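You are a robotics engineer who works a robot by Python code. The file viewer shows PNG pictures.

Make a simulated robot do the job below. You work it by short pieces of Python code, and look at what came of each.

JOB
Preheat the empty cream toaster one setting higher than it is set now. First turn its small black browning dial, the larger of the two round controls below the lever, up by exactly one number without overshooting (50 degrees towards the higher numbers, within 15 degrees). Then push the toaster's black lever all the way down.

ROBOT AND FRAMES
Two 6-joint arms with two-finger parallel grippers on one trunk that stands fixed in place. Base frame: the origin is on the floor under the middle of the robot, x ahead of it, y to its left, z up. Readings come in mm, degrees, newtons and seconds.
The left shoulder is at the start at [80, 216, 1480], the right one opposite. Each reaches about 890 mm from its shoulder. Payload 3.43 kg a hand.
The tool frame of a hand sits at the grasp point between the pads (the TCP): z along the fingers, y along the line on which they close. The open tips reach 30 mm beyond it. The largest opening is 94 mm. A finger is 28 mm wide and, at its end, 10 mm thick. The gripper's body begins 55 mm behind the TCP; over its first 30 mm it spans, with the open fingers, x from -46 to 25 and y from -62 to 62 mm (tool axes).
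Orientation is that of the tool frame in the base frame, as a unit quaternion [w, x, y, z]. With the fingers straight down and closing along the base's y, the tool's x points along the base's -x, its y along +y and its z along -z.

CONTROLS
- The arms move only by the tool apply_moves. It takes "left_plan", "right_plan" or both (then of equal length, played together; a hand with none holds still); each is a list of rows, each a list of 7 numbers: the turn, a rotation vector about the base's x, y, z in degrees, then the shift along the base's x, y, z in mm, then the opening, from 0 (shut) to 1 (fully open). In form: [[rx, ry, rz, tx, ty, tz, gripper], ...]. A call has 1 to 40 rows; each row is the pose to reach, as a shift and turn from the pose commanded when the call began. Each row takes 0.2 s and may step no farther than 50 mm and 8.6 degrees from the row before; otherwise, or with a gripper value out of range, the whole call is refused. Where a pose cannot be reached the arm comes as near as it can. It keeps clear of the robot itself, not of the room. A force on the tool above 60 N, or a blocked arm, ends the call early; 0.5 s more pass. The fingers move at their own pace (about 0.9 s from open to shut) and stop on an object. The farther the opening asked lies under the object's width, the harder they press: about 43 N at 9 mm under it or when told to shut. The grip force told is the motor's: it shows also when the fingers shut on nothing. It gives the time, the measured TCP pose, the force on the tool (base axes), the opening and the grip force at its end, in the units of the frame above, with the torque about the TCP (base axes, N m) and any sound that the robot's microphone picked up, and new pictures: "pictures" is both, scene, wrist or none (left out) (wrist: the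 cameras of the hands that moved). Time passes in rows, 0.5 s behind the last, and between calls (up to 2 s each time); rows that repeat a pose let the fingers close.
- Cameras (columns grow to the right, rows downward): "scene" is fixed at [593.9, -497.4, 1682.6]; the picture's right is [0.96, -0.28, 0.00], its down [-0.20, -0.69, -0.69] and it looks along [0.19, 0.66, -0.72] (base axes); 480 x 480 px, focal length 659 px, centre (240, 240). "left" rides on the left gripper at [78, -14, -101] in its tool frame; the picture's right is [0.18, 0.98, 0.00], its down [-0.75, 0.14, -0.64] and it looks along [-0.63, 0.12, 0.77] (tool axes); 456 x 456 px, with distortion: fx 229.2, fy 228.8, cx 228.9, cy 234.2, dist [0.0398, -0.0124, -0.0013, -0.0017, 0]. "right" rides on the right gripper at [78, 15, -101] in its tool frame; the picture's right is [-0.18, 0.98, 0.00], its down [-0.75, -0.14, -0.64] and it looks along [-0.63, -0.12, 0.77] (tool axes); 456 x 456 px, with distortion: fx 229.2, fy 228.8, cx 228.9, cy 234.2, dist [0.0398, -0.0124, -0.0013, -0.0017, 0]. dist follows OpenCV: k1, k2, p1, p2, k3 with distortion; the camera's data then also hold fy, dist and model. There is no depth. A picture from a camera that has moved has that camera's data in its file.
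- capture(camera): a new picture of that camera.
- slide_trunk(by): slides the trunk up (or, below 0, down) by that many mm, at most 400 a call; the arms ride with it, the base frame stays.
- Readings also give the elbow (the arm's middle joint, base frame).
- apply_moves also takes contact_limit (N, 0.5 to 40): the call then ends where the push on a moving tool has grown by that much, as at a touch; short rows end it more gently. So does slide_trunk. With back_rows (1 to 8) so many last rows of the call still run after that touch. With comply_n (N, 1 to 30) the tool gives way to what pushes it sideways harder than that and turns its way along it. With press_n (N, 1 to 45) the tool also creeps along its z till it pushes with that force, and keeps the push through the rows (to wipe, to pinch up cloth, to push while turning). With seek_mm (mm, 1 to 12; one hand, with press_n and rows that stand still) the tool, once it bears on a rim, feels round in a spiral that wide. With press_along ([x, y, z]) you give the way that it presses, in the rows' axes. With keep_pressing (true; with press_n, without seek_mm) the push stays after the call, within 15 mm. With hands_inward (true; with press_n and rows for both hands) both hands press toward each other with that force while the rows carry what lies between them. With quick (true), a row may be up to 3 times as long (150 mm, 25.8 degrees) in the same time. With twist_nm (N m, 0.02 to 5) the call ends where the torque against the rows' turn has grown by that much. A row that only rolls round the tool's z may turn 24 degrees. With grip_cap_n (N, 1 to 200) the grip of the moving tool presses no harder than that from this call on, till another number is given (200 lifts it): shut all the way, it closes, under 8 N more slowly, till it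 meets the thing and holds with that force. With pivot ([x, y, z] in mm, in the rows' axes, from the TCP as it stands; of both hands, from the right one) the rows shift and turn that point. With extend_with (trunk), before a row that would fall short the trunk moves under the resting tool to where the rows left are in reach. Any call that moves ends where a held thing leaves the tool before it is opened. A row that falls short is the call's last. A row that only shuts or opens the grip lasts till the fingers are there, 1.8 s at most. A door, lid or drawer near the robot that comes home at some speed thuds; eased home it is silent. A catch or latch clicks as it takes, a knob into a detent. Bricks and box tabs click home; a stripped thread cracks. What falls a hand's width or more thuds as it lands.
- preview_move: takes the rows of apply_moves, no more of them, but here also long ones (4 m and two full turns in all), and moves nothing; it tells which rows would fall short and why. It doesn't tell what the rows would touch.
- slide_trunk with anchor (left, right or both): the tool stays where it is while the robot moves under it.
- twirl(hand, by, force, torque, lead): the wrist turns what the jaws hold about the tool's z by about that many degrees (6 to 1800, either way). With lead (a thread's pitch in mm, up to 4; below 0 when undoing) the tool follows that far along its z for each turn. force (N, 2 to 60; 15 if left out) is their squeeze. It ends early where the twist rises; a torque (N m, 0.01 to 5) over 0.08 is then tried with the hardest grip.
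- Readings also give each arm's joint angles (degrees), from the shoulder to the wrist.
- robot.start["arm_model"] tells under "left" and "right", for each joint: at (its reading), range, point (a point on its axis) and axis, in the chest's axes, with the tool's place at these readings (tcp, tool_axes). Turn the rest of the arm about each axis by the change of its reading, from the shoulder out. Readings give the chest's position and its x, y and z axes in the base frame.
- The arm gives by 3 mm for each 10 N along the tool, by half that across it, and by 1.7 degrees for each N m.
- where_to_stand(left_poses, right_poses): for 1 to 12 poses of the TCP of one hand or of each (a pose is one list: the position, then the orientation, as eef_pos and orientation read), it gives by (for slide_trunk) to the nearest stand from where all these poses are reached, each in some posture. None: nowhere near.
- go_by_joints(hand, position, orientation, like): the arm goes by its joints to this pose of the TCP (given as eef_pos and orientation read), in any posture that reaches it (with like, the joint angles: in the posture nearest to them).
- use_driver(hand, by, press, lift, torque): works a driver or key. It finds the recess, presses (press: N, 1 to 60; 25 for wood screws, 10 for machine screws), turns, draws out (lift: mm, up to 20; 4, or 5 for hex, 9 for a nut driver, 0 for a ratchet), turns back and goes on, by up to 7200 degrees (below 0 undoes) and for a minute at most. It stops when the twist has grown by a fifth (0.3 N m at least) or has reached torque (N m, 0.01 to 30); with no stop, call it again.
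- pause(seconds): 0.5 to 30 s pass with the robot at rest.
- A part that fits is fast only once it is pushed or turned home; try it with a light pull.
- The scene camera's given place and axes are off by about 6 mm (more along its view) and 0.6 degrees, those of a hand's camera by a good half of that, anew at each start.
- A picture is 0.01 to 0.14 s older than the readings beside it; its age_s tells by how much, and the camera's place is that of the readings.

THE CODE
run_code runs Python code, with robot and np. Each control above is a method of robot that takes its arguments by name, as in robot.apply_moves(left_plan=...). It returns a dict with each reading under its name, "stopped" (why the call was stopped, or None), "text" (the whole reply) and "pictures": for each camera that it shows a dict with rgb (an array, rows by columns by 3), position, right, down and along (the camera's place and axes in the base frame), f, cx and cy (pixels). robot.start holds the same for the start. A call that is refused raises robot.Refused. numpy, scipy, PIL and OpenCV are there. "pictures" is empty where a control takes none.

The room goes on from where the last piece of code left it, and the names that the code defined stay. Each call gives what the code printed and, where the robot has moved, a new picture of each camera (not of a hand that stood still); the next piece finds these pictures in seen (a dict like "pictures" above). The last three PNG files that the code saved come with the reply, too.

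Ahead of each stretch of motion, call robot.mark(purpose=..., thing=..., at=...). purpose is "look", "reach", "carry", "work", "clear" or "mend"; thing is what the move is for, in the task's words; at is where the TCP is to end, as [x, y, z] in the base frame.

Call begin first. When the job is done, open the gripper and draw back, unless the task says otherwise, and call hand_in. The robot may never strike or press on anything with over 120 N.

Request:
begin()

```text
The code runs in /workdir/runs/start0.
time_s: 0.0
left_eef_pos: [665.5, 65.4, 1169.4]
left_orientation: [0.0, 0.0, 1.0, 0.0]
left_wrist_force: [0.3, -1.1, 0.0]
left_ft_torque: [0.0, -0.02, 0.01]
left_gripper_width: 94.0
left_finger_force: 0.1
left_joint angles: [-14.3, 49.7, 0.0, 65.6, 0.0, -115.2, 14.3]
left_elbow: [371.0, 141.2, 1274.2]
right_eef_pos: [681.9, -216.0, 1163.0]
right_orientation: [0.001, -0.001, 1.0, 0.0]
right_wrist_force: [-0.2, -0.2, -0.2]
right_ft_torque: [0.01, 0.03, -0.03]
right_gripper_width: 93.9
right_finger_force: 0.1
right_joint angles: [0.0, 49.0, 0.0, 65.5, 0.0, -114.5, 0.0]
right_elbow: [373.8, -217.9, 1272.2]
trunk travel left (down, up): [-811.0, 29.0]
chest position: [1.8, -0.6, 1479.0]
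chest axes: [[1.0, 0.0, -0.0003], [0.0, 1.0, 0.0], [0.0003, 0.0, 1.0]]
at 0 s; pictures: scene, right, left
```

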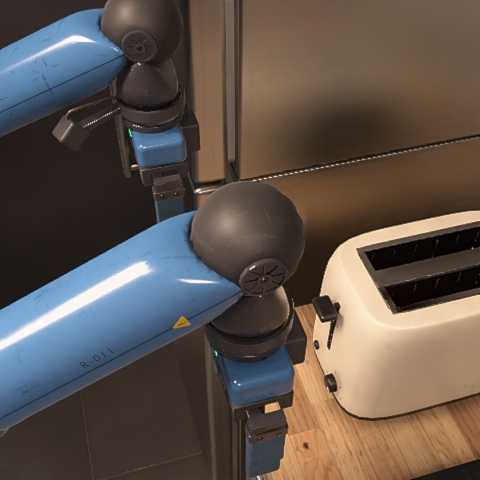

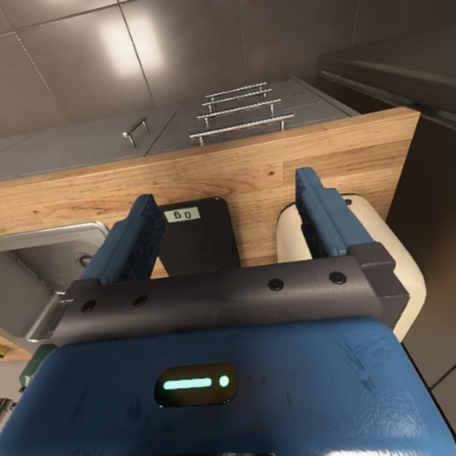

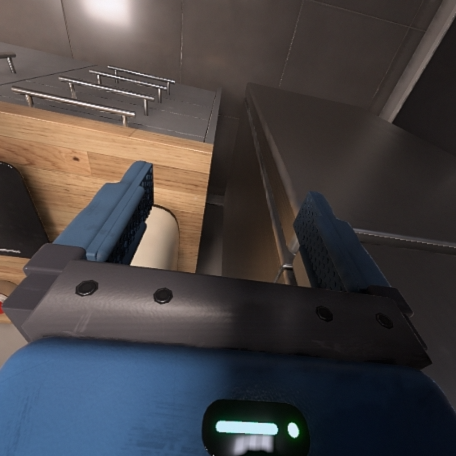

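```python
from PIL import Image
import json
st=robot.start
print(st.keys())
for k,v in st['pictures'].items():
    print(k,{a:(b if a!='rgb' else b.shape) for a,b in v.items()})
print(st['arm_model'])
P=st['pictures']
Image.fromarray(P['scene']['rgb']).crop((280,190,480,440)).resize((1000,1250),Image.LANCZOS).save('a.png')
Image.fromarray(P['right']['rgb']).resize((1140,1140),Image.LANCZOS).save('b.png')
Image.fromarray(P['left']['rgb']).resize((1140,1140),Image.LANCZOS).save('c.png')
```

```text
dict_keys(['stopped', 'text', 'time_s', 'left_eef_pos', 'left_orientation', 'left_wrist_force', 'left_ft_torque', 'left_gripper_width', 'left_finger_force', 'left_joint angles', 'left_elbow', 'right_eef_pos', 'right_orientation', 'right_wrist_force', 'right_ft_torque', 'right_gripper_width', 'right_finger_force', 'right_joint angles', 'right_elbow', 'trunk travel left (down, up)', 'chest position', 'chest axes', 'pictures', 'arm_model'])
scene {'position': array([ 593.9, -497.4, 1682.6]), 'right': array([ 0.9605, -0.2782,  0.    ]), 'down': array([-0.2009, -0.6935, -0.6919]), 'along': array([ 0.1925,  0.6646, -0.722 ]), 'f': 659.4, 'cx': 240.0, 'cy': 240.0, 'age_s': 0.074, 'rgb': (480, 480, 3)}
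right {'position': array([ 604.2, -201.8, 1264.3]), 'right': array([ 1.835e-01,  9.831e-01, -8.000e-04]), 'down': array([ 0.7538, -0.1401,  0.6421]), 'along': array([ 0.631 , -0.1184, -0.7667]), 'f': 229.2, 'cx': 228.9, 'cy': 234.2, 'fy': 228.8, 'dist': array([ 0.0398, -0.0124, -0.0013, -0.0017,  0.    ]), 'model': 'radial', 'age_s': 0.097, 'rgb': (456, 456, 3)}
left {'position': array([ 587.1,   52.3, 1270.1]), 'right': array([-1.847e-01,  9.828e-01, -8.000e-04]), 'down': array([0.7532, 0.1421, 0.6422]), 'along': array([ 0.6313,  0.118 , -0.7665]), 'f': 229.2, 'cx': 228.9, 'cy': 234.2, 'fy': 228.8, 'dist': array([ 0.0398, -0.0124, -0.0013, -0.0017,  0.    ]), 'model': 'radial', 'age_s': 0.092, 'rgb': (456, 456, 3)}
{'left': {'at': [-14.33, 49.66, 0.0, 65.58, 0.0, -115.17, 14.33], 'range': [[-107.0, 107.0], [-66.0, 124.0], [0.0, 0.0], [2.0, 147.0], [-164.0, 164.0], [-115.0, 115.0], [-172.0, 172.0]], 'point': [[79.5, 215.7, 102.1], [79.5, 215.7, 0.2], [159.8, 195.2, -70.1], [370.5, 141.4, -206.0], [474.8, 114.7, -196.1], [664.0, 66.4, -104.0], [664.1, 66.4, -174.0]], 'axis': [[-0.0003, 0.0, 1.0], [-0.2474, -0.9689, -0.0001], [0.0, 0.0, 0.0], [-0.2474, -0.9689, -0.0001], [-0.8762, 0.2238, -0.4268], [-0.2474, -0.9689, -0.0001], [-0.0017, 0.0003, 1.0]], 'slides': [False, False, False, False, False, False, False], 'tcp': [664.4, 66.3, -309.0], 'tool_axes': [[-1.0, 0.0, -0.0017], [0.0, 1.0, -0.0003], [0.0017, -0.0003, -1.0]]}, 'right': {'at': [0.0, 48.99, 0.0, 65.53, -0.01, -114.52, -0.02], 'range': [[-107.0, 107.0], [-66.0, 124.0], [0.0, 0.0], [2.0, 147.0], [-164.0, 164.0], [-115.0, 115.0], [-172.0, 172.0]], 'point': [[79.5, -215.6, 102.1], [79.5, -215.6, 0.2], [161.6, -215.6, -71.1], [377.3, -215.6, -209.6], [485.1, -215.6, -201.0], [681.6, -215.6, -111.3], [681.6, -215.6, -181.3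]], 'axis': [[0.0003, 0.0, -1.0], [0.0001, -1.0, 0.0], [0.0, 0.0, 0.0], [0.0001, -1.0, 0.0], [0.9097, 0.0001, 0.4154], [-0.0001, -1.0, 0.0003], [0.0005, -0.0003, -1.0]], 'slides': [False, False, False, False, False, False, False], 'tcp': [681.7, -215.6, -316.3], 'tool_axes': [[-1.0, -0.0002, -0.0005], [-0.0002, 1.0, -0.0003], [0.0005, -0.0003, -1.0]]}}
at 0 s; pictures: a.png, b.png, c.png
```

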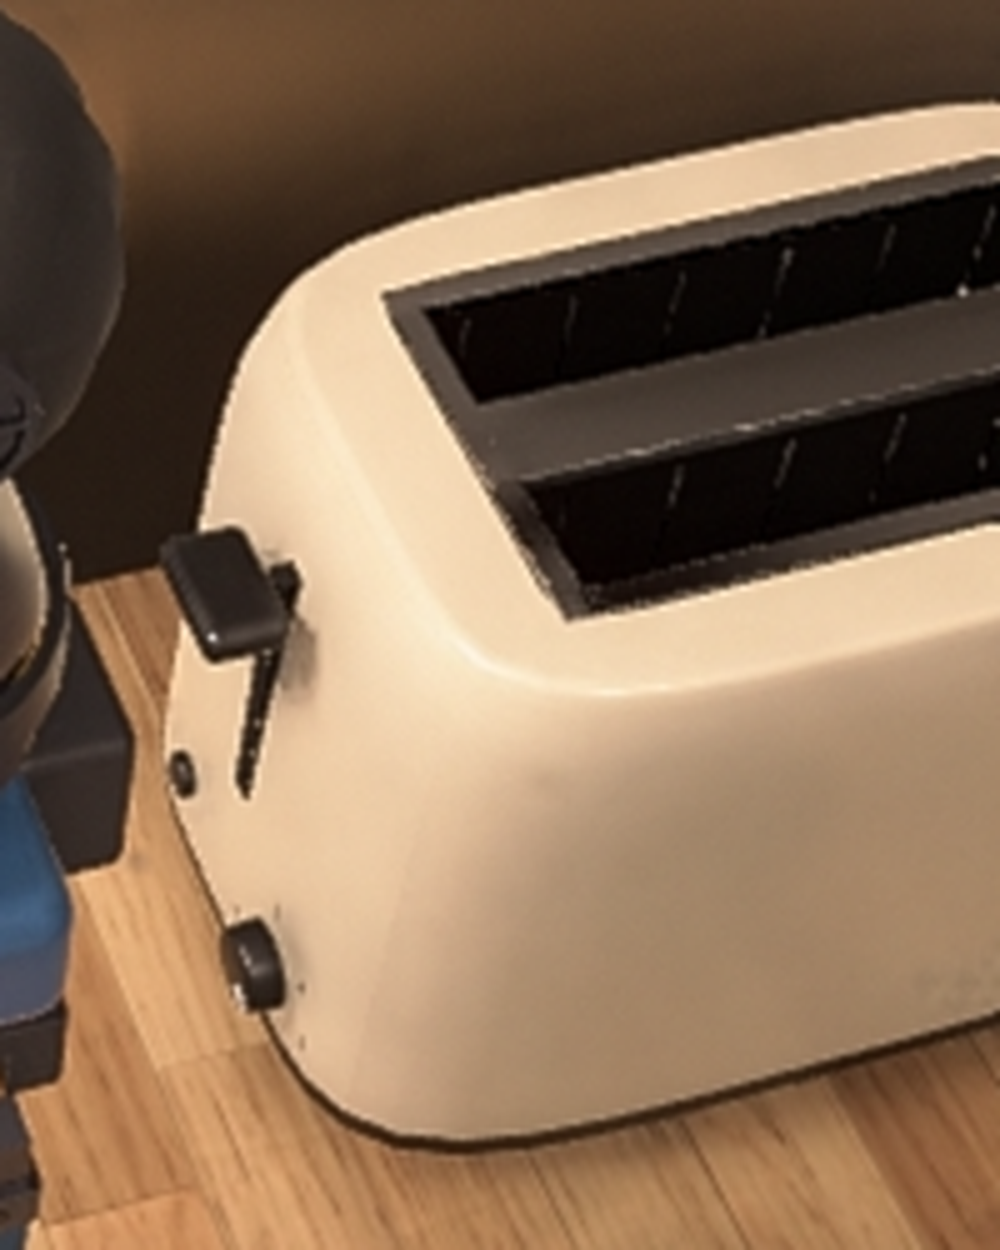

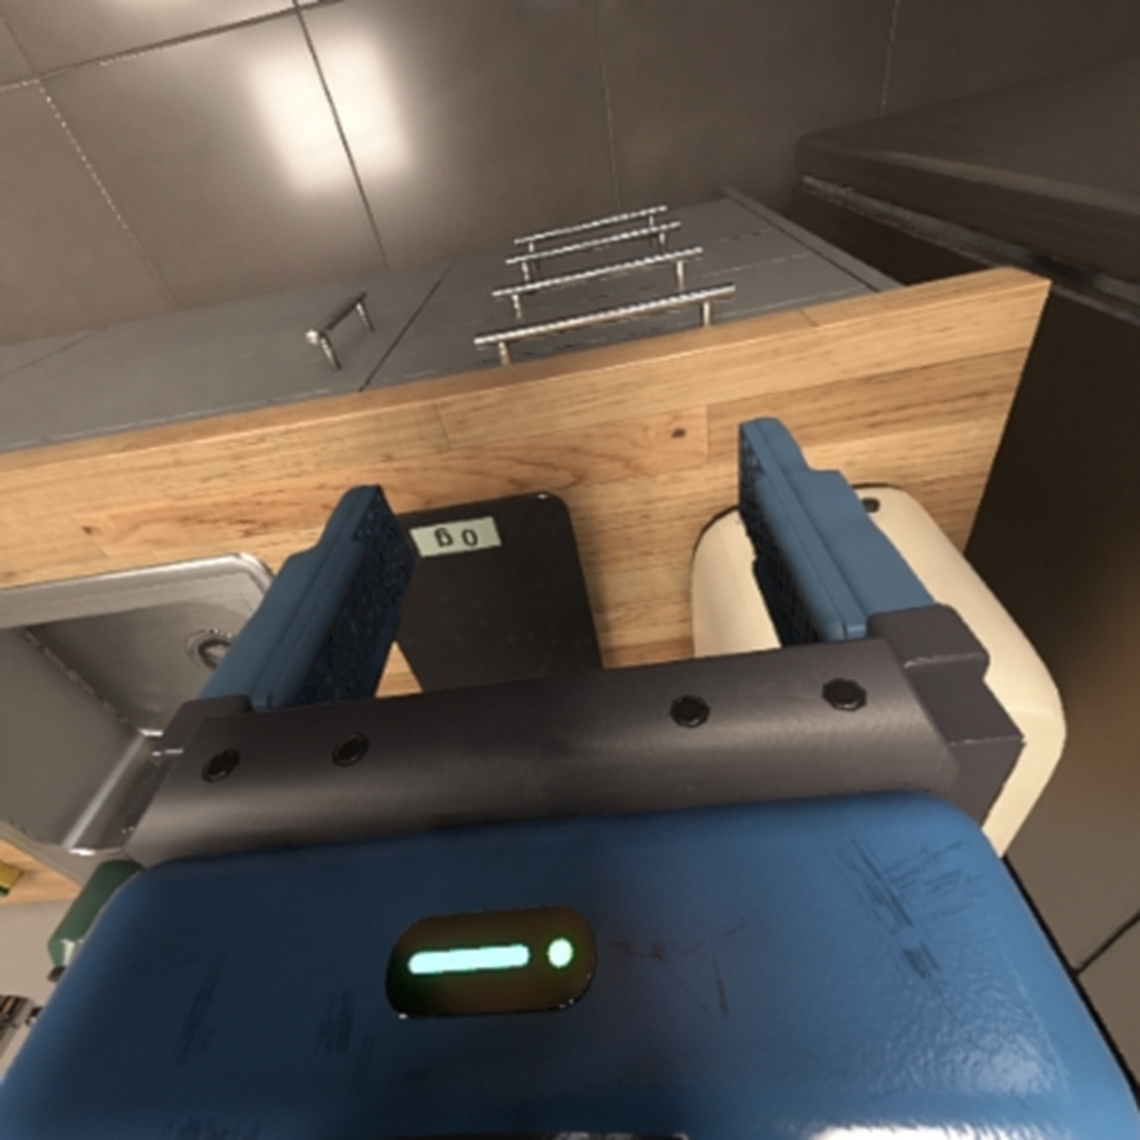

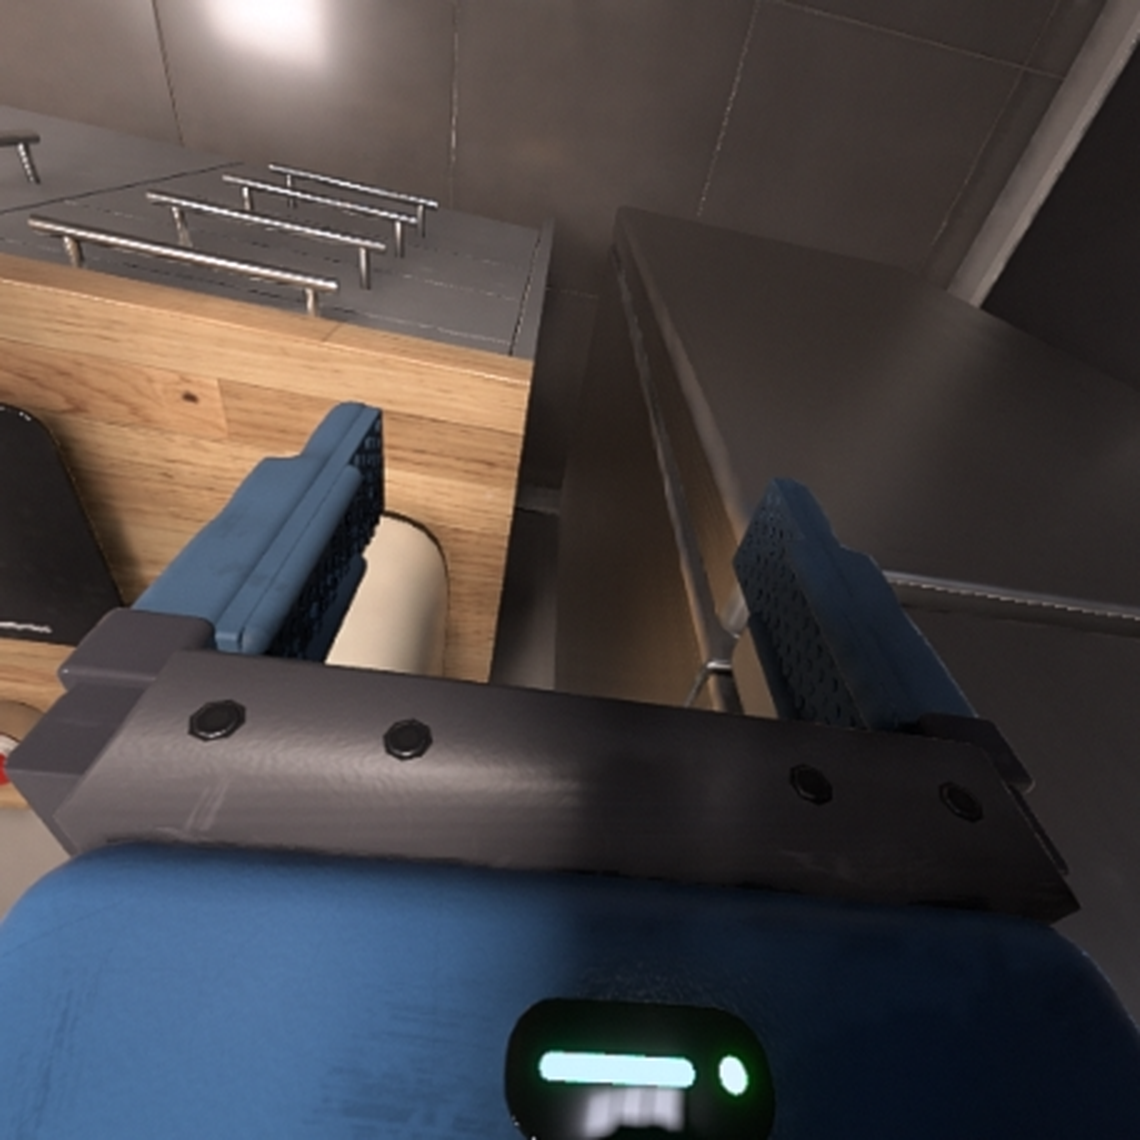

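```python
import cv2
from scipy.spatial.transform import Rotation as R
np.set_printoptions(precision=2,suppress=True)
def ray(c,u,v):
    if 'dist' in c:
        K=np.array([[c['f'],0,c['cx']],[0,c['fy'],c['cy']],[0,0,1]])
        x,y=cv2.undistortPoints(np.array([[[u,v]]],float),K,np.array(c['dist']))[0,0]
    else:
        x,y=(u-c['cx'])/c['f'],(v-c['cy'])/c['f']
    d=x*c['right']+y*c['down']+c['along']
    return np.array(c['position'],float),d/np.linalg.norm(d)
def proj(c,p):
    p=np.atleast_2d(np.array(p,float))-c['position']
    q=np.stack([p@c['right'],p@c['down'],p@c['along']],1)
    K=np.array([[c['f'],0,c['cx']],[0,c.get('fy',c['f']),c['cy']],[0,0,1]])
    uv,_=cv2.projectPoints(q,np.zeros(3),np.zeros(3),K,np.array(c.get('dist',np.zeros(5))))
    return uv[:,0,:]
def tri(*rs):
    A=np.zeros((3,3));b=np.zeros(3)
    for o,d in rs:
        M=np.eye(3)-np.outer(d,d);A+=M;b+=M@o
    p=np.linalg.solve(A,b)
    return p,[round(float(np.linalg.norm(np.cross(p-o,d))),1) for o,d in rs]
def onpl(r,ax,val):
    o,d=r;return o+d*(val-o[ax])/d[ax]
S,Rr,L=P['scene'],P['right'],P['left']
print('counter corner',tri(ray(Rr,1050/2.5,283/2.5),ray(L,531/2.5,361/2.5)))
print('button',tri(ray(Rr,871/2.5,505/2.5),ray(S,280+181/5,190+773/5)))
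for z in (900,920,940):
    print(z)
    print(' edge R',onpl(ray(Rr,1050/2.5,283/2.5),2,z),onpl(ray(Rr,0,472/2.5),2,z),onpl(ray(Rr,968/2.5,550/2.5),2,z))
    print(' edge L',onpl(ray(L,531/2.5,361/2.5),2,z),onpl(ray(L,490/2.5,680/2.5),2,z))
    print(' S edge',onpl(ray(S,280+80/5,190+585/5),2,z),onpl(ray(S,280+160/5,190+568/5),2,z))
    print(' toaster base',[onpl(ray(S,280+u/5,190+v/5),2,z) for u,v in [(175,830),(220,930),(290,1070),(380,1140),(470,1150),(700,1100),(990,1020)]])
    print(' scale',[onpl(ray(Rr,u/2.5,v/2.5),2,z) for u,v in [(560,495),(603,665),(400,515)]])
```

```text
counter corner (array([726.  ,  49.43, 896.19]), [9.2, 9.2])
button (array([825.9 , -52.37, 964.03]), [5.6, 5.6])
900
 edge R [734.43  48.73 900.  ] [ 730.99 -629.14  900.  ] [925.25  51.54 900.  ]
 edge L [714.92  49.63 900.  ] [1025.31   52.7   900.  ]
 S edge [844.45  66.12 900.  ] [869.74  65.52 900.  ]
 toaster base [array([841.01, -23.45, 900.  ]), array([841.36, -57.43, 900.  ]), array([ 843.61, -102.83,  900.  ]), array([ 858.48, -128.43,  900.  ]), array([ 879.87, -137.61,  900.  ]), array([ 944.1 , -141.15,  900.  ]), array([1029.9 , -141.15,  900.  ])]
 scale [array([ 817.39, -250.99,  900.  ]), array([1005.11, -247.55,  900.  ]), array([ 812.78, -372.09,  900.  ])]
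920
 edge R [727.28  34.98 920.  ] [ 724.03 -605.68  920.  ] [907.63  37.64 920.  ]
 edge L [708.02  49.78 920.  ] [1001.63   52.68  920.  ]
 S edge [838.05  51.72 920.  ] [862.69  51.14 920.  ]
 toaster base [array([834.69, -35.57, 920.  ]), array([835.04, -68.67, 920.  ]), array([ 837.23, -112.92,  920.  ]), array([ 851.72, -137.86,  920.  ]), array([ 872.57, -146.81,  920.  ]), array([ 935.15, -150.25,  920.  ]), array([1018.75, -150.25,  920.  ])]
 scale [array([ 805.69, -248.29,  920.  ]), array([ 983.1 , -245.04,  920.  ]), array([ 801.33, -362.74,  920.  ])]
940
 edge R [720.13  21.22 940.  ] [ 717.07 -582.22  940.  ] [890.    23.73 940.  ]
 edge L [701.11  49.92 940.  ] [977.95  52.66 940.  ]
 S edge [831.65  37.32 940.  ] [855.64  36.75 940.  ]
 toaster base [array([828.38, -47.68, 940.  ]), array([828.71, -79.92, 940.  ]), array([ 830.85, -123.  ,  940.  ]), array([ 844.96, -147.29,  940.  ]), array([ 865.26, -156.  ,  940.  ]), array([ 926.2 , -159.36,  940.  ]), array([1007.61, -159.36,  940.  ])]
 scale [array([ 793.99, -245.59,  940.  ]), array([ 961.09, -242.53,  940.  ]), array([ 789.88, -353.39,  940.  ])]
at 0 s; pictures: none, as the robot has not moved
```

```python
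print('counter corner',tri(ray(Rr,1050/2.5,283/2.5),ray(L,530/2.5,383/2.5)))
print('knot',tri(ray(Rr,679/2.5,433/2.5),ray(L,190/2.5,397/2.5)))
print('scale glint',tri(ray(Rr,543/2.5,496/2.5),ray(L,22/2.5,413/2.5)))
for x in (820,830,840):
    print(x,'button',onpl(ray(S,280+181/5,190+773/5),0,x),onpl(ray(Rr,871/2.5,505/2.5),0,x))
    print('  dial base',onpl(ray(S,280+265/5,190+960/5),0,x),'dial front',onpl(ray(S,280+236/5,190+968/5),0,x-9))
    print('  slot',onpl(ray(S,280+290/5,190+565/5),0,x+5),onpl(ray(S,280+244/5,190+797/5),0,x))
    print('  lever',[onpl(ray(S,280+u/5,190+v/5),0,x-22) for u,v in [(163,545),(212,640)]])
for z in (1060,1080,1100):
    print(z,[onpl(ray(S,280+u/5,190+v/5),2,z) for u,v in [(383,293),(567,620),(990,155),(990,525)]])
Image.fromarray(Rr['rgb']).crop((265,150,435,320)).resize((1020,1020),Image.LANCZOS).save('b.png')
Image.fromarray(S['rgb']).crop((300,285,360,415)).resize((600,1300),Image.LANCZOS).save('a.png')
```

```text
counter corner (array([733.21,  50.95, 895.71]), [2.6, 2.6])
knot (array([ 781.32, -162.89,  903.07]), [1.9, 1.9])
scale glint (array([ 806.33, -260.92,  914.3 ]), [1.1, 1.1])
820 button [820.   -62.52 990.25] [820.   -59.49 966.71]
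  dial base [ 820.   -119.36  990.89] dial front [ 811.   -122.05  995.58]
  slot [ 825.    -90.12 1106.34] [ 820.    -96.1  1026.84]
  lever [array([ 798.  ,  -80.92, 1111.75]), array([ 798.  , -110.21, 1114.43])]
830 button [830.   -43.29 959.63] [830.   -52.89 952.92]
  dial base [ 830.   -102.64  960.29] dial front [ 821.   -104.76  963.93]
  slot [ 835.   -72.5 1081.4] [830.   -78.36 997.84]
  lever [array([ 808.  ,  -60.52, 1083.78]), array([ 808.  ,  -91.24, 1086.6 ])]
840 button [840.   -24.06 929.01] [840.   -46.3  939.13]
  dial base [840.   -85.92 929.7 ] dial front [831.   -87.47 932.29]
  slot [ 845.    -54.88 1056.47] [840.   -60.61 968.83]
  lever [array([ 818.  ,  -40.11, 1055.81]), array([ 818.  ,  -72.27, 1058.76])]
1060 [array([ 900.27,   19.03, 1060.  ]), array([ 900.2 ,  -90.93, 1060.  ]), array([1077.18,   20.65, 1060.  ]), array([1011.05,  -93.08, 1060.  ])]
1080 [array([ 890.43,    2.44, 1080.  ]), array([ 890.36, -103.99, 1080.  ]), array([1061.66,    4.01, 1080.  ]), array([ 997.65, -106.07, 1080.  ])]
1100 [array([ 880.59,  -14.15, 1100.  ]), array([ 880.52, -117.05, 1100.  ]), array([1046.13,  -12.63, 1100.  ]), array([ 984.25, -119.06, 1100.  ])]
at 0 s; pictures: b.png, a.png
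```

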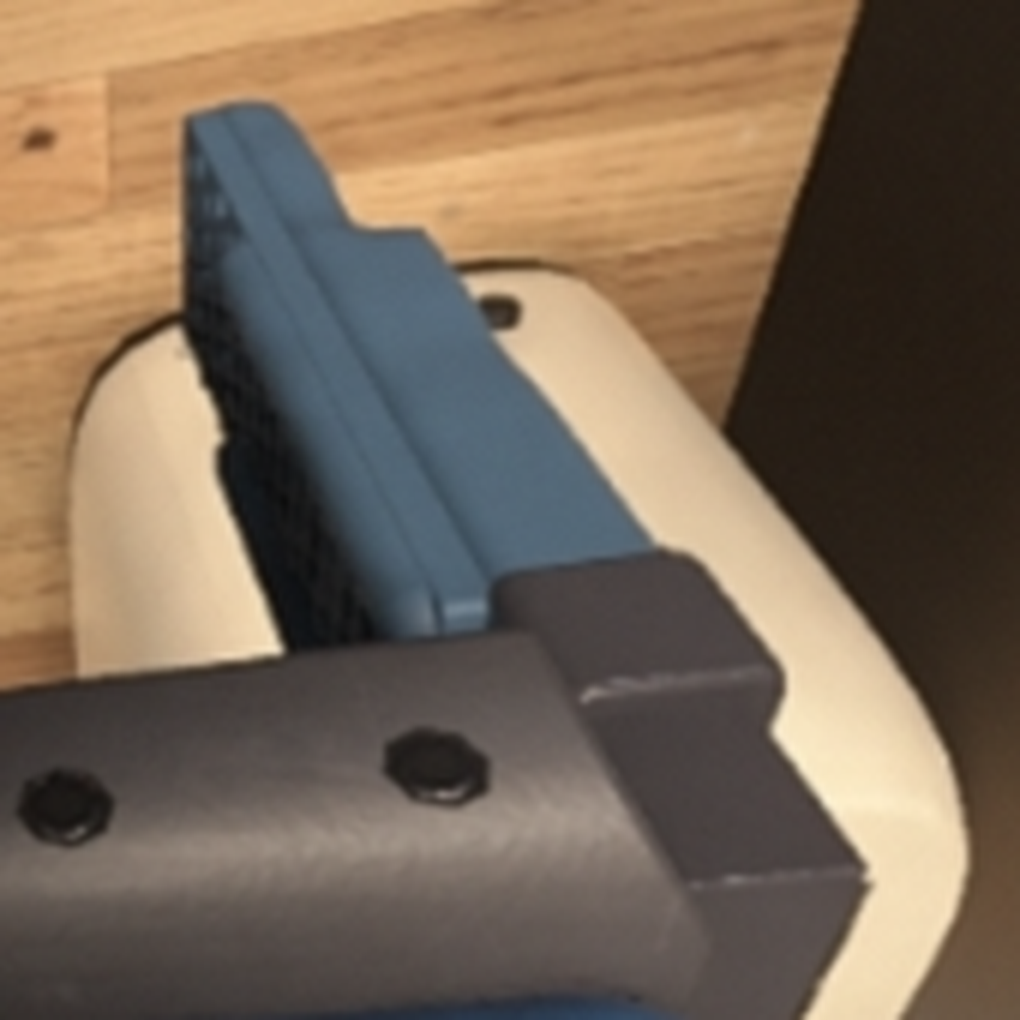

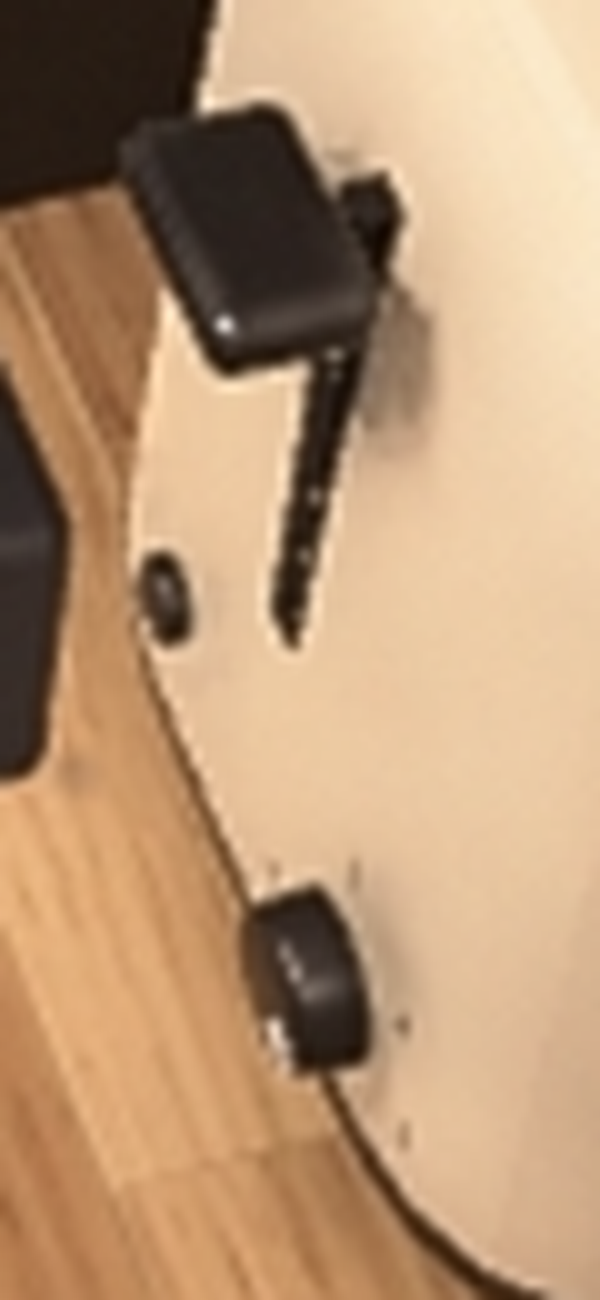

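```python
from PIL import ImageDraw
def q2R(q): return R.from_quat([q[1],q[2],q[3],q[0]])
def R2q(r):
    q=r.as_quat();return [float(q[3]),float(q[0]),float(q[1]),float(q[2])]
def view(c,box,k,pts=(),lines=(),name='a.png',gamma=1.0):
    a=(255*(c['rgb']/255.)**gamma).astype(np.uint8)
    im=Image.fromarray(a).crop(box).resize((int((box[2]-box[0])*k),int((box[3]-box[1])*k)),Image.LANCZOS)
    d=ImageDraw.Draw(im)
    f=lambda uv:((uv[0]-box[0])*k,(uv[1]-box[1])*k)
    for p in pts:
        x,y=f(proj(c,p)[0]);d.ellipse((x-3,y-3,x+3,y+3),fill=(255,0,0))
    for l in lines:
        d.line([f(uv) for uv in proj(c,l)],fill=(0,255,0))
    im.save(name)
def toolpts(pos,q,pl): return np.array(pos)+q2R(q).apply(np.array(pl,float))
ls=[]
for h in('left','right'):
    for z in(-55,-85):
        ls.append(toolpts(st[h+'_eef_pos'],st[h+'_orientation'],[[-46,-62,z],[25,-62,z],[25,62,z],[-46,62,z],[-46,-62,z]]))
view(S,(180,270,340,480),5.5,lines=ls,name='a.png',gamma=.7)
view(S,(40,40,260,240),5,lines=ls,name='b.png',gamma=.7)
for z in (0,50,100): print('fridge corner',onpl(ray(L,622/2.5,208/2.5),2,z),onpl(ray(Rr,800/2.5,140/2.5),2,z))
print('fridge seam',tri(ray(L,718/2.5,665/2.5),ray(S,232,180)))
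AM=st['arm_model']
def fk(h,q,chest=np.array([1.8,-.6,1479.]),full=False):
    m=AM[h];Rm=np.eye(3);t=np.zeros(3);pts=[]
    for i in range(7):
        a=np.array(m['axis'][i]);p=np.array(m['point'][i])
        pts.append(Rm@p+t+chest)
        if np.linalg.norm(a)<.5: continue
        Ri=R.from_rotvec(a/np.linalg.norm(a)*np.radians(q[i]-m['at'][i])).as_matrix()
        t=t+Rm@(p-Ri@p);Rm=Rm@Ri
    pos=Rm@np.array(m['tcp'])+t+chest
    Rt=Rm@np.array(m['tool_axes']).T
    return (pos,Rt,pts) if full else (pos,Rt)
from scipy.optimize import least_squares
def ik(h,pos,Rt,q0,dz=0):
    idx=[0,1,3,4,5,6];ch=np.array([1.8,-.6,1479.+dz])
    def f(x):
        q=np.zeros(7);q[idx]=x
        p,r=fk(h,q,ch)
        return np.r_[p-pos,200*R.from_matrix(r@Rt.T).as_rotvec()]
    s=least_squares(f,np.array(q0,float)[idx])
    q=np.zeros(7);q[idx]=s.x
    return q,np.linalg.norm(s.fun)
def Rgrasp(tilt,roll):
    B=np.array([[0,0,1],[0,-1,0],[1,0,0]],float).T
    return (R.from_euler('x',roll,degrees=True)*R.from_euler('y',tilt,degrees=True)).as_matrix()@B
D=np.array([826,-105,950.])
for dz in(-80,-120,-160,-200,-260,-320):
    print(dz)
    for roll in(-25,0,25):
        Rt=Rgrasp(15,roll);p=D-30*Rt[:,2]
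        print('  ',roll,*ik('right',p,Rt,[10,50,0,50,30,-30,150],dz))
```

```text
fridge corner [723.01 170.87   0.  ] [734.51 172.13   0.  ]
fridge corner [717.66 166.2   50.  ] [729.35 157.34  50.  ]
fridge corner [712.31 161.53 100.  ] [724.2  142.55 100.  ]
fridge seam (array([ 771.54,  156.58, 1090.8 ]), [1.8, 1.8])
-80
   -25 [-14.83  35.09   0.    39.7  -91.74 -20.69 251.32] 4.595941215370896e-13
   0 [-12.13  32.69   0.    45.07 -75.34 -12.12 258.22] 4.2369366830780157e-13
   25 [ -9.39  31.91   0.    45.35 -73.09  -2.98 279.54] 7.232801389524149e-13
-120
   -25 [-14.83  31.82   0.    52.95 -66.78 -22.59 224.54] 1.183730341534149e-11
   0 [-12.13  30.19   0.    56.75 -44.24 -16.92 226.17] 5.935705876380092e-13
   25 [ -9.38  29.35   0.    57.13 -15.82 -10.48 222.04] 1.9651784734474937e-12
-160
   -25 [-14.82  30.61   0.    62.23 -51.6  -26.77 207.87] 3.2300182784112143e-13
   0 [-12.13  29.35   0.    65.37 -31.13 -23.12 212.25] 2.7084138306689436e-13
   25 [ -9.38  28.44   0.    65.84  -9.17 -18.11 215.18] 3.5299223288773377e-13
-200
   -25 [-14.82  30.59   0.    69.45 -42.19 -31.7  197.11] 4.257535307948896e-13
   0 [-12.13  29.56   0.    72.19 -24.46 -29.35 204.82] 3.923933781317129e-13
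   25 [ -9.38  28.6    0.    72.75  -6.7  -25.12 212.53] 6.206841012061417e-10
-260
   -25 [-14.82  32.14   0.    77.68 -33.73 -39.44 186.74] 7.685038560435819e-13
   0 [-12.13  31.38   0.    80.05 -19.09 -38.35 198.38] 2.9004375256527806e-13
   25 [ -9.38  30.35   0.    80.75  -4.97 -34.82 210.55] 5.723560444981671e-10
-320
   -25 [-14.82  35.23   0.    83.54 -28.79 -47.1  179.97] 1.0304941341314347e-11
   0 [-12.13  34.69   0.    85.63 -16.15 -46.83 194.4 ] 2.492880339672598e-12
   25 [ -9.38  33.59   0.    86.49  -4.1  -43.77 209.42] 6.880292014332828e-13
at 0 s; pictures: a.png, b.png
```

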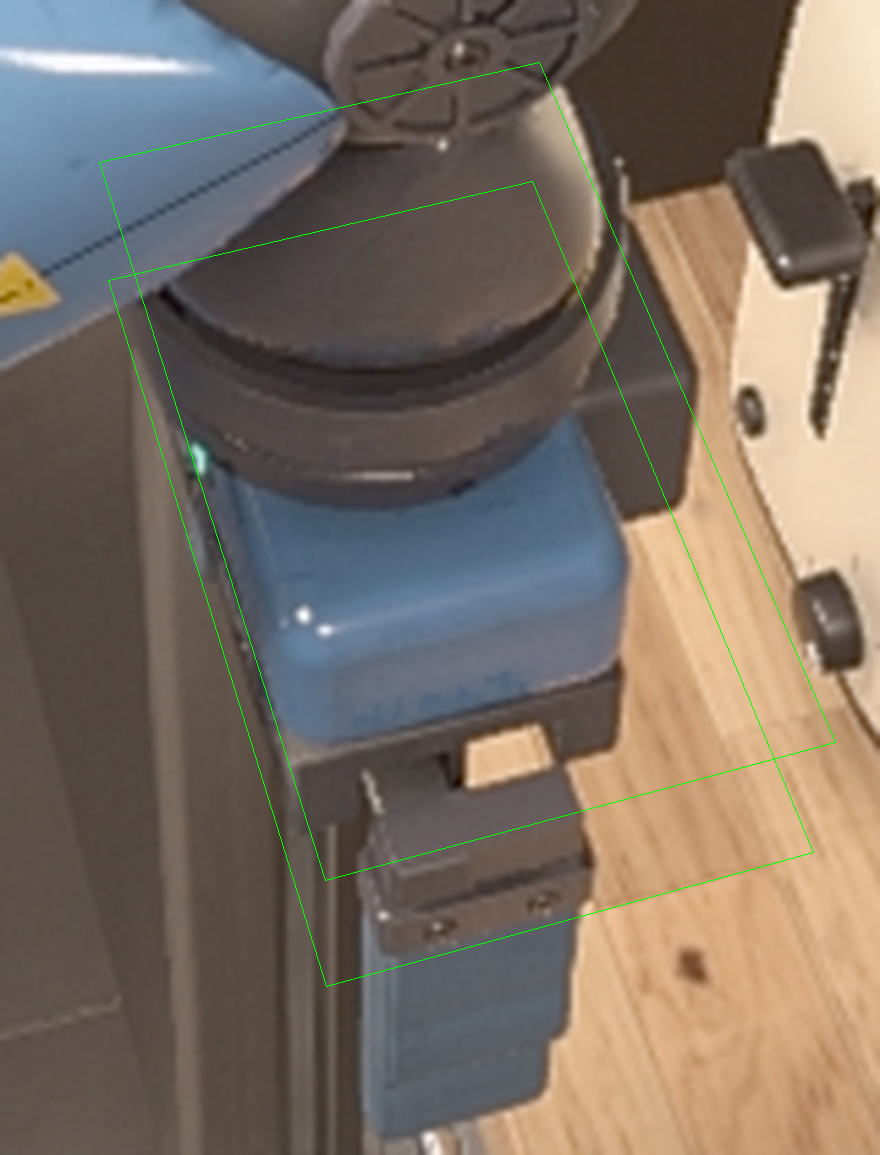

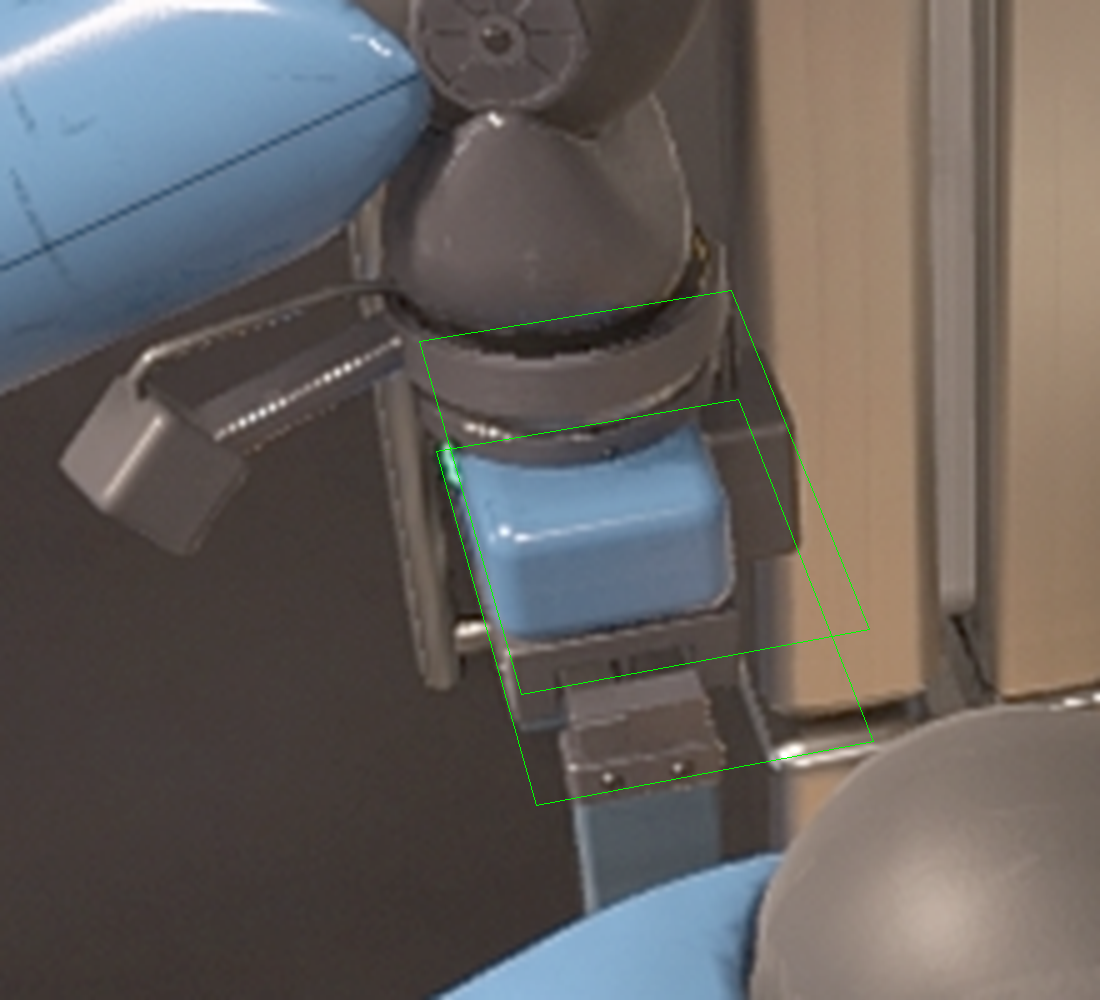

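```python
DZ=-160
Rv=Rgrasp(12,0);Pv=np.array([750,-106,964.])
q0=np.array(st['right_joint angles']);q1,e=ik('right',Pv,Rv,[-12,30,0,65,-30,-23,-148],DZ);print(q1,e)
ch=np.array([1.8,-.6,1479.+DZ])
hull=np.array([[x,y,z] for x in(-14,14) for y in(-57,57) for z in (30,)]+[[x,y,z] for x in(-46,25) for y in(-62,62) for z in(-55,-100)]+[[100,15,-101],[78,15,-80],[90,35,-120]],float)
p0,R0=fk('right',q0,ch)
N=26;qq=q0.copy()
def ease(n,a=.15):
    t=(np.arange(n)+.5)/n;v=np.minimum(1,np.minimum(t,1-t)/a);s=np.cumsum(v);return s/s[-1]
Rp=R0;path=[]
for s in ease(N):
    p,Rt=fk('right',q0+(q1-q0)*s,ch)
    pl=p0+(Pv-p0)*s
    qq,e=ik('right',pl,Rt,qq,DZ)
    H=pl+hull@Rt.T
    print(round(s,2),p,pl,qq,round(np.degrees(R.from_matrix(Rt@Rp.T).magnitude()),1),'minz',H[:,2].min().round(),'maxx',H[:,0].max().round(),'maxy',H[:,1].max().round())
    Rp=Rt;path.append((pl,Rt))
print(robot.where_to_stand(right_poses=[list(Pv)+R2q(R.from_matrix(Rv)),[798,-105,954]+R2q(R.from_matrix(Rgrasp(8,-25))),[798,-105,954]+R2q(R.from_matrix(Rgrasp(8,25)))]))
```

```text
[ -13.26   20.48    0.     78.65  -32.16  -24.93 -147.5 ] 4.489634742194124e-11
0.01 [ 684.66 -215.97 1001.32] [ 683.96 -215.53 1002.42] [  -0.12   48.77    0.     65.91   -0.19 -114.25   -0.81] 1.0 minz 972.0 maxx 730.0 maxy -153.0
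0.02 [ 687.89 -215.38  997.43] [ 685.11 -213.61 1001.75] [  -0.48   48.09    0.     67.11   -0.76 -113.48   -3.27] 2.9 minz 971.0 maxx 733.0 maxy -148.0
0.05 [ 693.2  -214.43  991.25] [ 687.04 -210.42 1000.63] [  -1.09   46.96    0.     69.03   -1.73 -112.13   -7.39] 4.9 minz 968.0 maxx 737.0 maxy -140.0
0.09 [ 700.46 -213.12  983.24] [ 689.74 -205.94  999.06] [  -1.96   45.41    0.     71.53   -3.14 -110.09  -13.21] 7.0 minz 964.0 maxx 742.0 maxy -130.0
0.14 [ 708.28 -211.66  975.19] [ 692.74 -200.96  997.31] [  -2.94   43.71    0.     74.09   -4.76 -107.62  -19.77] 7.9 minz 958.0 maxx 747.0 maxy -120.0
0.18 [ 715.78 -210.11  968.06] [ 695.75 -195.97  995.56] [  -3.94   42.04    0.     76.41   -6.41 -104.95  -26.39] 8.0 minz 953.0 maxx 750.0 maxy -111.0
0.23 [ 722.92 -208.41  961.85] [ 698.75 -190.99  993.81] [  -4.94   40.38    0.     78.5    -8.06 -102.08  -33.04] 8.1 minz 948.0 maxx 752.0 maxy -103.0
0.27 [ 729.68 -206.49  956.56] [ 701.76 -186.01  992.07] [ -5.94  38.74   0.    80.36  -9.72 -99.01 -39.73] 8.2 minz 943.0 maxx 757.0 maxy -97.0
0.32 [ 736.   -204.28  952.15] [ 704.76 -181.02  990.32] [ -6.92  37.11   0.    82.   -11.36 -95.73 -46.43] 8.2 minz 938.0 maxx 764.0 maxy -93.0
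0.36 [ 741.86 -201.73  948.61] [ 707.77 -176.04  988.57] [ -7.87  35.51   0.    83.42 -12.98 -92.26 -53.15] 8.3 minz 934.0 maxx 770.0 maxy -90.0
0.41 [ 747.2  -198.76  945.91] [ 710.77 -171.05  986.82] [ -8.79  33.93   0.    84.61 -14.57 -88.59 -59.88] 8.4 minz 930.0 maxx 775.0 maxy -89.0
0.45 [ 751.99 -195.33  944.01] [ 713.78 -166.07  985.07] [ -9.66  32.39   0.    85.57 -16.12 -84.73 -66.61] 8.5 minz 927.0 maxx 779.0 maxy -89.0
0.5 [ 756.18 -191.39  942.86] [ 716.79 -161.08  983.32] [-10.47  30.88   0.    86.3  -17.63 -80.67 -73.33] 8.6 minz 923.0 maxx 781.0 maxy -92.0
0.55 [ 759.73 -186.88  942.43] [ 719.79 -156.1   981.57] [-11.22  29.43   0.    86.81 -19.1  -76.44 -80.05] 8.7 minz 919.0 maxx 783.0 maxy -88.0
0.59 [ 762.6  -181.78  942.65] [ 722.8  -151.11  979.83] [-11.88  28.03   0.    87.09 -20.53 -72.02 -86.76] 8.7 minz 917.0 maxx 784.0 maxy -75.0
0.64 [ 764.74 -176.05  943.48] [ 725.8  -146.13  978.08] [-12.47  26.71   0.    87.14 -21.92 -67.43 -93.47] 8.8 minz 915.0 maxx 787.0 maxy -64.0
0.68 [ 766.1  -169.67  944.84] [ 728.81 -141.15  976.33] [ -12.95   25.47    0.     86.95  -23.27  -62.68 -100.18] 8.9 minz 915.0 maxx 788.0 maxy -54.0
0.73 [ 766.64 -162.62  946.68] [ 731.81 -136.16  974.58] [ -13.34   24.34    0.     86.52  -24.59  -57.76 -106.88] 8.9 minz 916.0 maxx 789.0 maxy -46.0
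0.77 [ 766.32 -154.89  948.93] [ 734.82 -131.18  972.83] [ -13.61   23.31    0.     85.86  -25.87  -52.69 -113.59] 9.0 minz 918.0 maxx 789.0 maxy -41.0
0.82 [ 765.1  -146.5   951.52] [ 737.82 -126.19  971.08] [ -13.78   22.42    0.     84.95  -27.13  -47.47 -120.3 ] 9.0 minz 921.0 maxx 788.0 maxy -37.0
0.86 [ 762.92 -137.44  954.37] [ 740.83 -121.21  969.34] [ -13.83   21.67    0.     83.79  -28.37  -42.11 -127.01] 9.0 minz 925.0 maxx 787.0 maxy -36.0
0.91 [ 759.75 -127.75  957.43] [ 743.83 -116.22  967.59] [ -13.76   21.09    0.     82.38  -29.6   -36.61 -133.73] 9.1 minz 927.0 maxx 785.0 maxy -36.0
0.95 [ 756.04 -118.53  960.27] [ 746.53 -111.75  966.02] [ -13.6    20.72    0.     80.89  -30.7   -31.57 -139.76] 8.1 minz 928.0 maxx 784.0 maxy -39.0
0.98 [ 752.86 -111.66  962.34] [ 748.46 -108.56  964.9 ] [ -13.43   20.55    0.     79.69  -31.5   -27.9  -144.06] 5.8 minz 929.0 maxx 783.0 maxy -41.0
0.99 [ 750.74 -107.43  963.59] [ 749.61 -106.64  964.22] [ -13.3    20.49    0.     78.92  -31.99  -25.67 -146.64] 3.5 minz 930.0 maxx 782.0 maxy -43.0
1.0 [ 750. -106.  964.] [ 750. -106.  964.] [ -13.26   20.48    0.     78.65  -32.16  -24.93 -147.5 ] 1.2 minz 930.0 maxx 782.0 maxy -44.0
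{'stopped': None, 'text': 'by: -400.0', 'by': -400.0, 'pictures': {}}
at 0 s; pictures: scene
```

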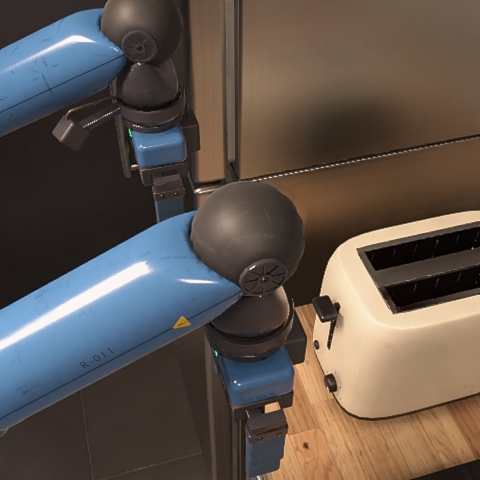

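```python
for dz in(-160,-200,-240):
  for tilt in (4,8):
    print(dz,tilt,[ik('right',D-30*Rgrasp(tilt,r)[:,2],Rgrasp(tilt,r),[-12,30,0,65,-30,-23,-148],dz)[0][3:].round() for r in(-30,0,30)])
def mkpath(DZ,N=30):
    ch=np.array([1.8,-.6,1479.+DZ])
    q1,e=ik('right',Pv,Rv,[-12,30,0,65,-30,-23,-148],DZ)
    p0=np.array(st['right_eef_pos'])+[0,0,DZ];R0=q2R(st['right_orientation']).as_matrix()
    out=[]
    for s in ease(N,.12):
        _,Rt=fk('right',q0+(q1-q0)*s,ch)
        pl=p0+(Pv-p0)*np.array([s**2,s,s])+[0,0,25*np.sin(np.pi*s)]
        out.append((pl,Rt,1-.45*s))
    return p0,R0,out
def rows(p0,R0,path):
    return [[float(x) for x in np.r_[R.from_matrix(Rt@R0.T).as_rotvec(degrees=True),p-p0,g]] for p,Rt,g in path]
for dz in(-160,-190,-220):
    p0,R0,path=mkpath(dz)
    print(dz,'minz',min((p+hull@Rt.T)[:,2].min() for p,Rt,g in path))
    ext=[(D-30*Rgrasp(8,r)[:,2],Rgrasp(8,r),.5) for r in(-25,0,25)]
    print(robot.preview_move(right_plan=rows(p0,R0,path+ext))['text'])
```

```text
-160 4 [array([  57.,  -90.,  -15., -119.]), array([ 58., -84., -12., -95.]), array([ 58., -88.,  -9., -62.])]
-160 8 [array([  59.,  -72.,  -19., -137.]), array([  61.,  -56.,  -15., -123.]), array([  62.,  -44.,   -9., -105.])]
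-200 4 [array([  66.,  -63.,  -17., -147.]), array([  67.,  -54.,  -15., -126.]), array([  67.,  -49.,  -12., -101.])]
-200 8 [array([  67.,  -54.,  -22., -156.]), array([  69.,  -38.,  -20., -142.]), array([  70.,  -25.,  -16., -125.])]
-240 4 [array([  73.,  -47.,  -21., -165.]), array([  74.,  -38.,  -20., -143.]), array([  74.,  -32.,  -18., -118.])]
-240 8 [array([  74.,  -43.,  -27., -169.]), array([  76.,  -29.,  -26., -151.]), array([  76.,  -17.,  -22., -133.])]
-160 minz 930.4403422610128
right hand would fall short: row 31, 32 (row 31: the arm would meet the other arm; short by 40.0 mm and 288.0 degrees; another posture of the arm reaches the last pose; with extend_with the robot looks for a place from which the rows are in reach)
-190 minz 926.3476370989682
right hand would fall short: row 31, 32 (row 31: the arm would meet the other arm; short by 40.0 mm and 288.0 degrees; another posture of the arm reaches the last pose; with extend_with the robot looks for a place from which the rows are in reach)
-220 minz 913.2936636997991
right hand would fall short: row 31, 32 (row 31: the arm would meet the other arm; short by 40.0 mm and 288.0 degrees; another posture of the arm reaches the last pose; with extend_with the robot looks for a place from which the rows are in reach)
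at 0 s; pictures: scene
```

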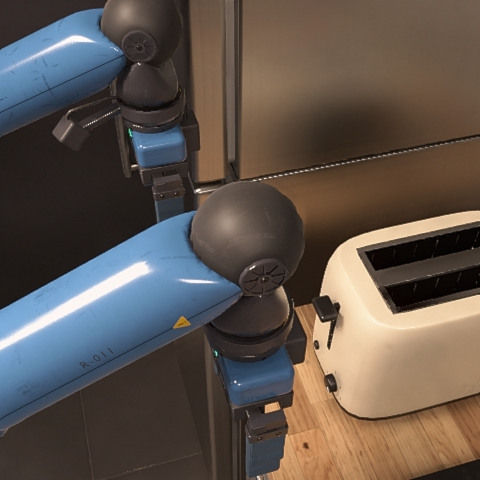

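```python
def rows(p0,R0,path):
    out=[];prev=np.zeros(3)
    for p,Rt,g in path:
        v=R.from_matrix(Rt@R0.T).as_rotvec(degrees=True);n=np.linalg.norm(v)
        if n>1e-6:
            w=v*(n-360)/n
            if np.linalg.norm(w-prev)<np.linalg.norm(v-prev): v=w
        prev=v;out.append([float(x) for x in np.r_[v,np.array(p)-p0,g]])
    return out
for dz in(-160,-200):
    p0,R0,path=mkpath(dz)
    ext=[(D-30*Rgrasp(8,r)[:,2],Rgrasp(8,r),.5) for r in(-25,0,25)]
    rr=rows(p0,R0,path+ext);print(np.array(rr[-6:]))
    print(robot.preview_move(right_plan=rr)['text'])
    print(max(np.degrees(R.from_matrix(b[1]@a[1].T).magnitude()) for a,b in zip(path,path[1:])))
# fridge handles relative to the left hand
for y in (170,200,230): print(y,onpl(ray(S,40+437/5,40+685/5),1,y))
```

```text
[[-109.37   -2.56  138.2    65.27  107.69  -36.53    0.56]
 [-112.36   -0.74  139.34   67.39  109.42  -38.38    0.55]
 [-113.36   -0.11  139.7    68.1   110.    -39.      0.55]
 [-127.16   32.23  145.98  114.39  112.76  -49.22    0.5 ]
 [-118.17   -0.12  135.66  114.39  111.    -48.82    0.5 ]
 [-105.95  -27.08  121.64  114.39  109.24  -49.22    0.5 ]]
every row is in reach
7.576451238141617
[[-109.34   -2.84  138.45   65.27  107.69    2.63    0.56]
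 [-112.35   -0.81  139.41   67.39  109.42    1.41    0.55]
 [-113.36   -0.11  139.7    68.1   110.      1.      0.55]
 [-127.16   32.23  145.98  114.39  112.76   -9.22    0.5 ]
 [-118.17   -0.12  135.66  114.39  111.     -8.82    0.5 ]
 [-105.95  -27.08  121.64  114.39  109.24   -9.22    0.5 ]]
every row is in reach
7.499779933800299
170 [ 634.78  170.   1120.21]
200 [ 636.62  200.   1094.93]
230 [ 638.46  230.   1069.65]
at 0 s; pictures: scene
```

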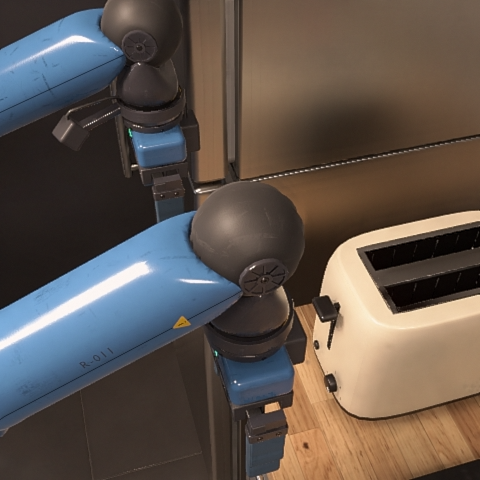

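```python
DZ=-200
ch=np.array([1.8,-.6,1479.])
Pu=Pv-[0,0,DZ]
q1,e=ik('right',Pu,Rv,[-12,30,0,65,-30,-23,-148],0)
p0=np.array(st['right_eef_pos']);R0=q2R(st['right_orientation']).as_matrix()
path=[(p0+(Pu-p0)*np.array([s**1.5,s,s]),fk('right',q0+(q1-q0)*s,ch)[1],1-.45*s) for s in ease(28,.12)]
print(q1,max(np.degrees(R.from_matrix(b[1]@a[1].T).magnitude()) for a,b in zip(path,path[1:])),min((p+hull@Rt.T)[:,2].min() for p,Rt,g in path))
rr=rows(p0,R0,path)
t=robot.preview_move(right_plan=rr)['text'];print(t)
if 'every row' in t:
    robot.mark(purpose='reach',thing="toaster's browning dial",at=[float(x) for x in Pv])
    r=robot.apply_moves(right_plan=rr);print(r['text'])
```

```text
[ -13.25   21.17    0.     84.81  -25.87  -30.93 -154.6 ] 8.044800132893828 1100.6401662475055
every row is in reach
time_s: 6.5
left_eef_pos: [665.2, 65.6, 1169.3]
left_orientation: [-0.001, 0.0, 1.0, 0.0]
left_wrist_force: [0.0, -0.3, -0.3]
left_ft_torque: [-0.02, 0.0, 0.04]
left_gripper_width: 94.0
left_finger_force: 0.0
left_joint angles: [-14.3, 49.6, 0.0, 65.6, 0.0, -115.2, 14.3]
left_elbow: [371.0, 141.2, 1274.2]
right_eef_pos: [751.0, -105.4, 1163.4]
right_orientation: [-0.001, 0.777, -0.001, 0.63]
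right_wrist_force: [-0.1, 0.5, -0.2]
right_ft_torque: [-0.02, -0.05, 0.03]
right_gripper_width: 51.1
right_finger_force: 0.1
right_joint angles: [-13.2, 21.3, 0.0, 84.4, -25.9, -30.5, -154.4]
right_elbow: [241.1, -181.6, 1152.6]
right joints allow a turn about the tool's z of: [320.0, -20.0]
trunk travel left (down, up): [-811.0, 29.0]
chest position: [1.7, -0.6, 1479.0]
chest axes: [[1.0, 0.0, -0.0002], [0.0, 1.0, 0.0], [0.0002, 0.0, 1.0]]
at 6 s; pictures: scene, right
```

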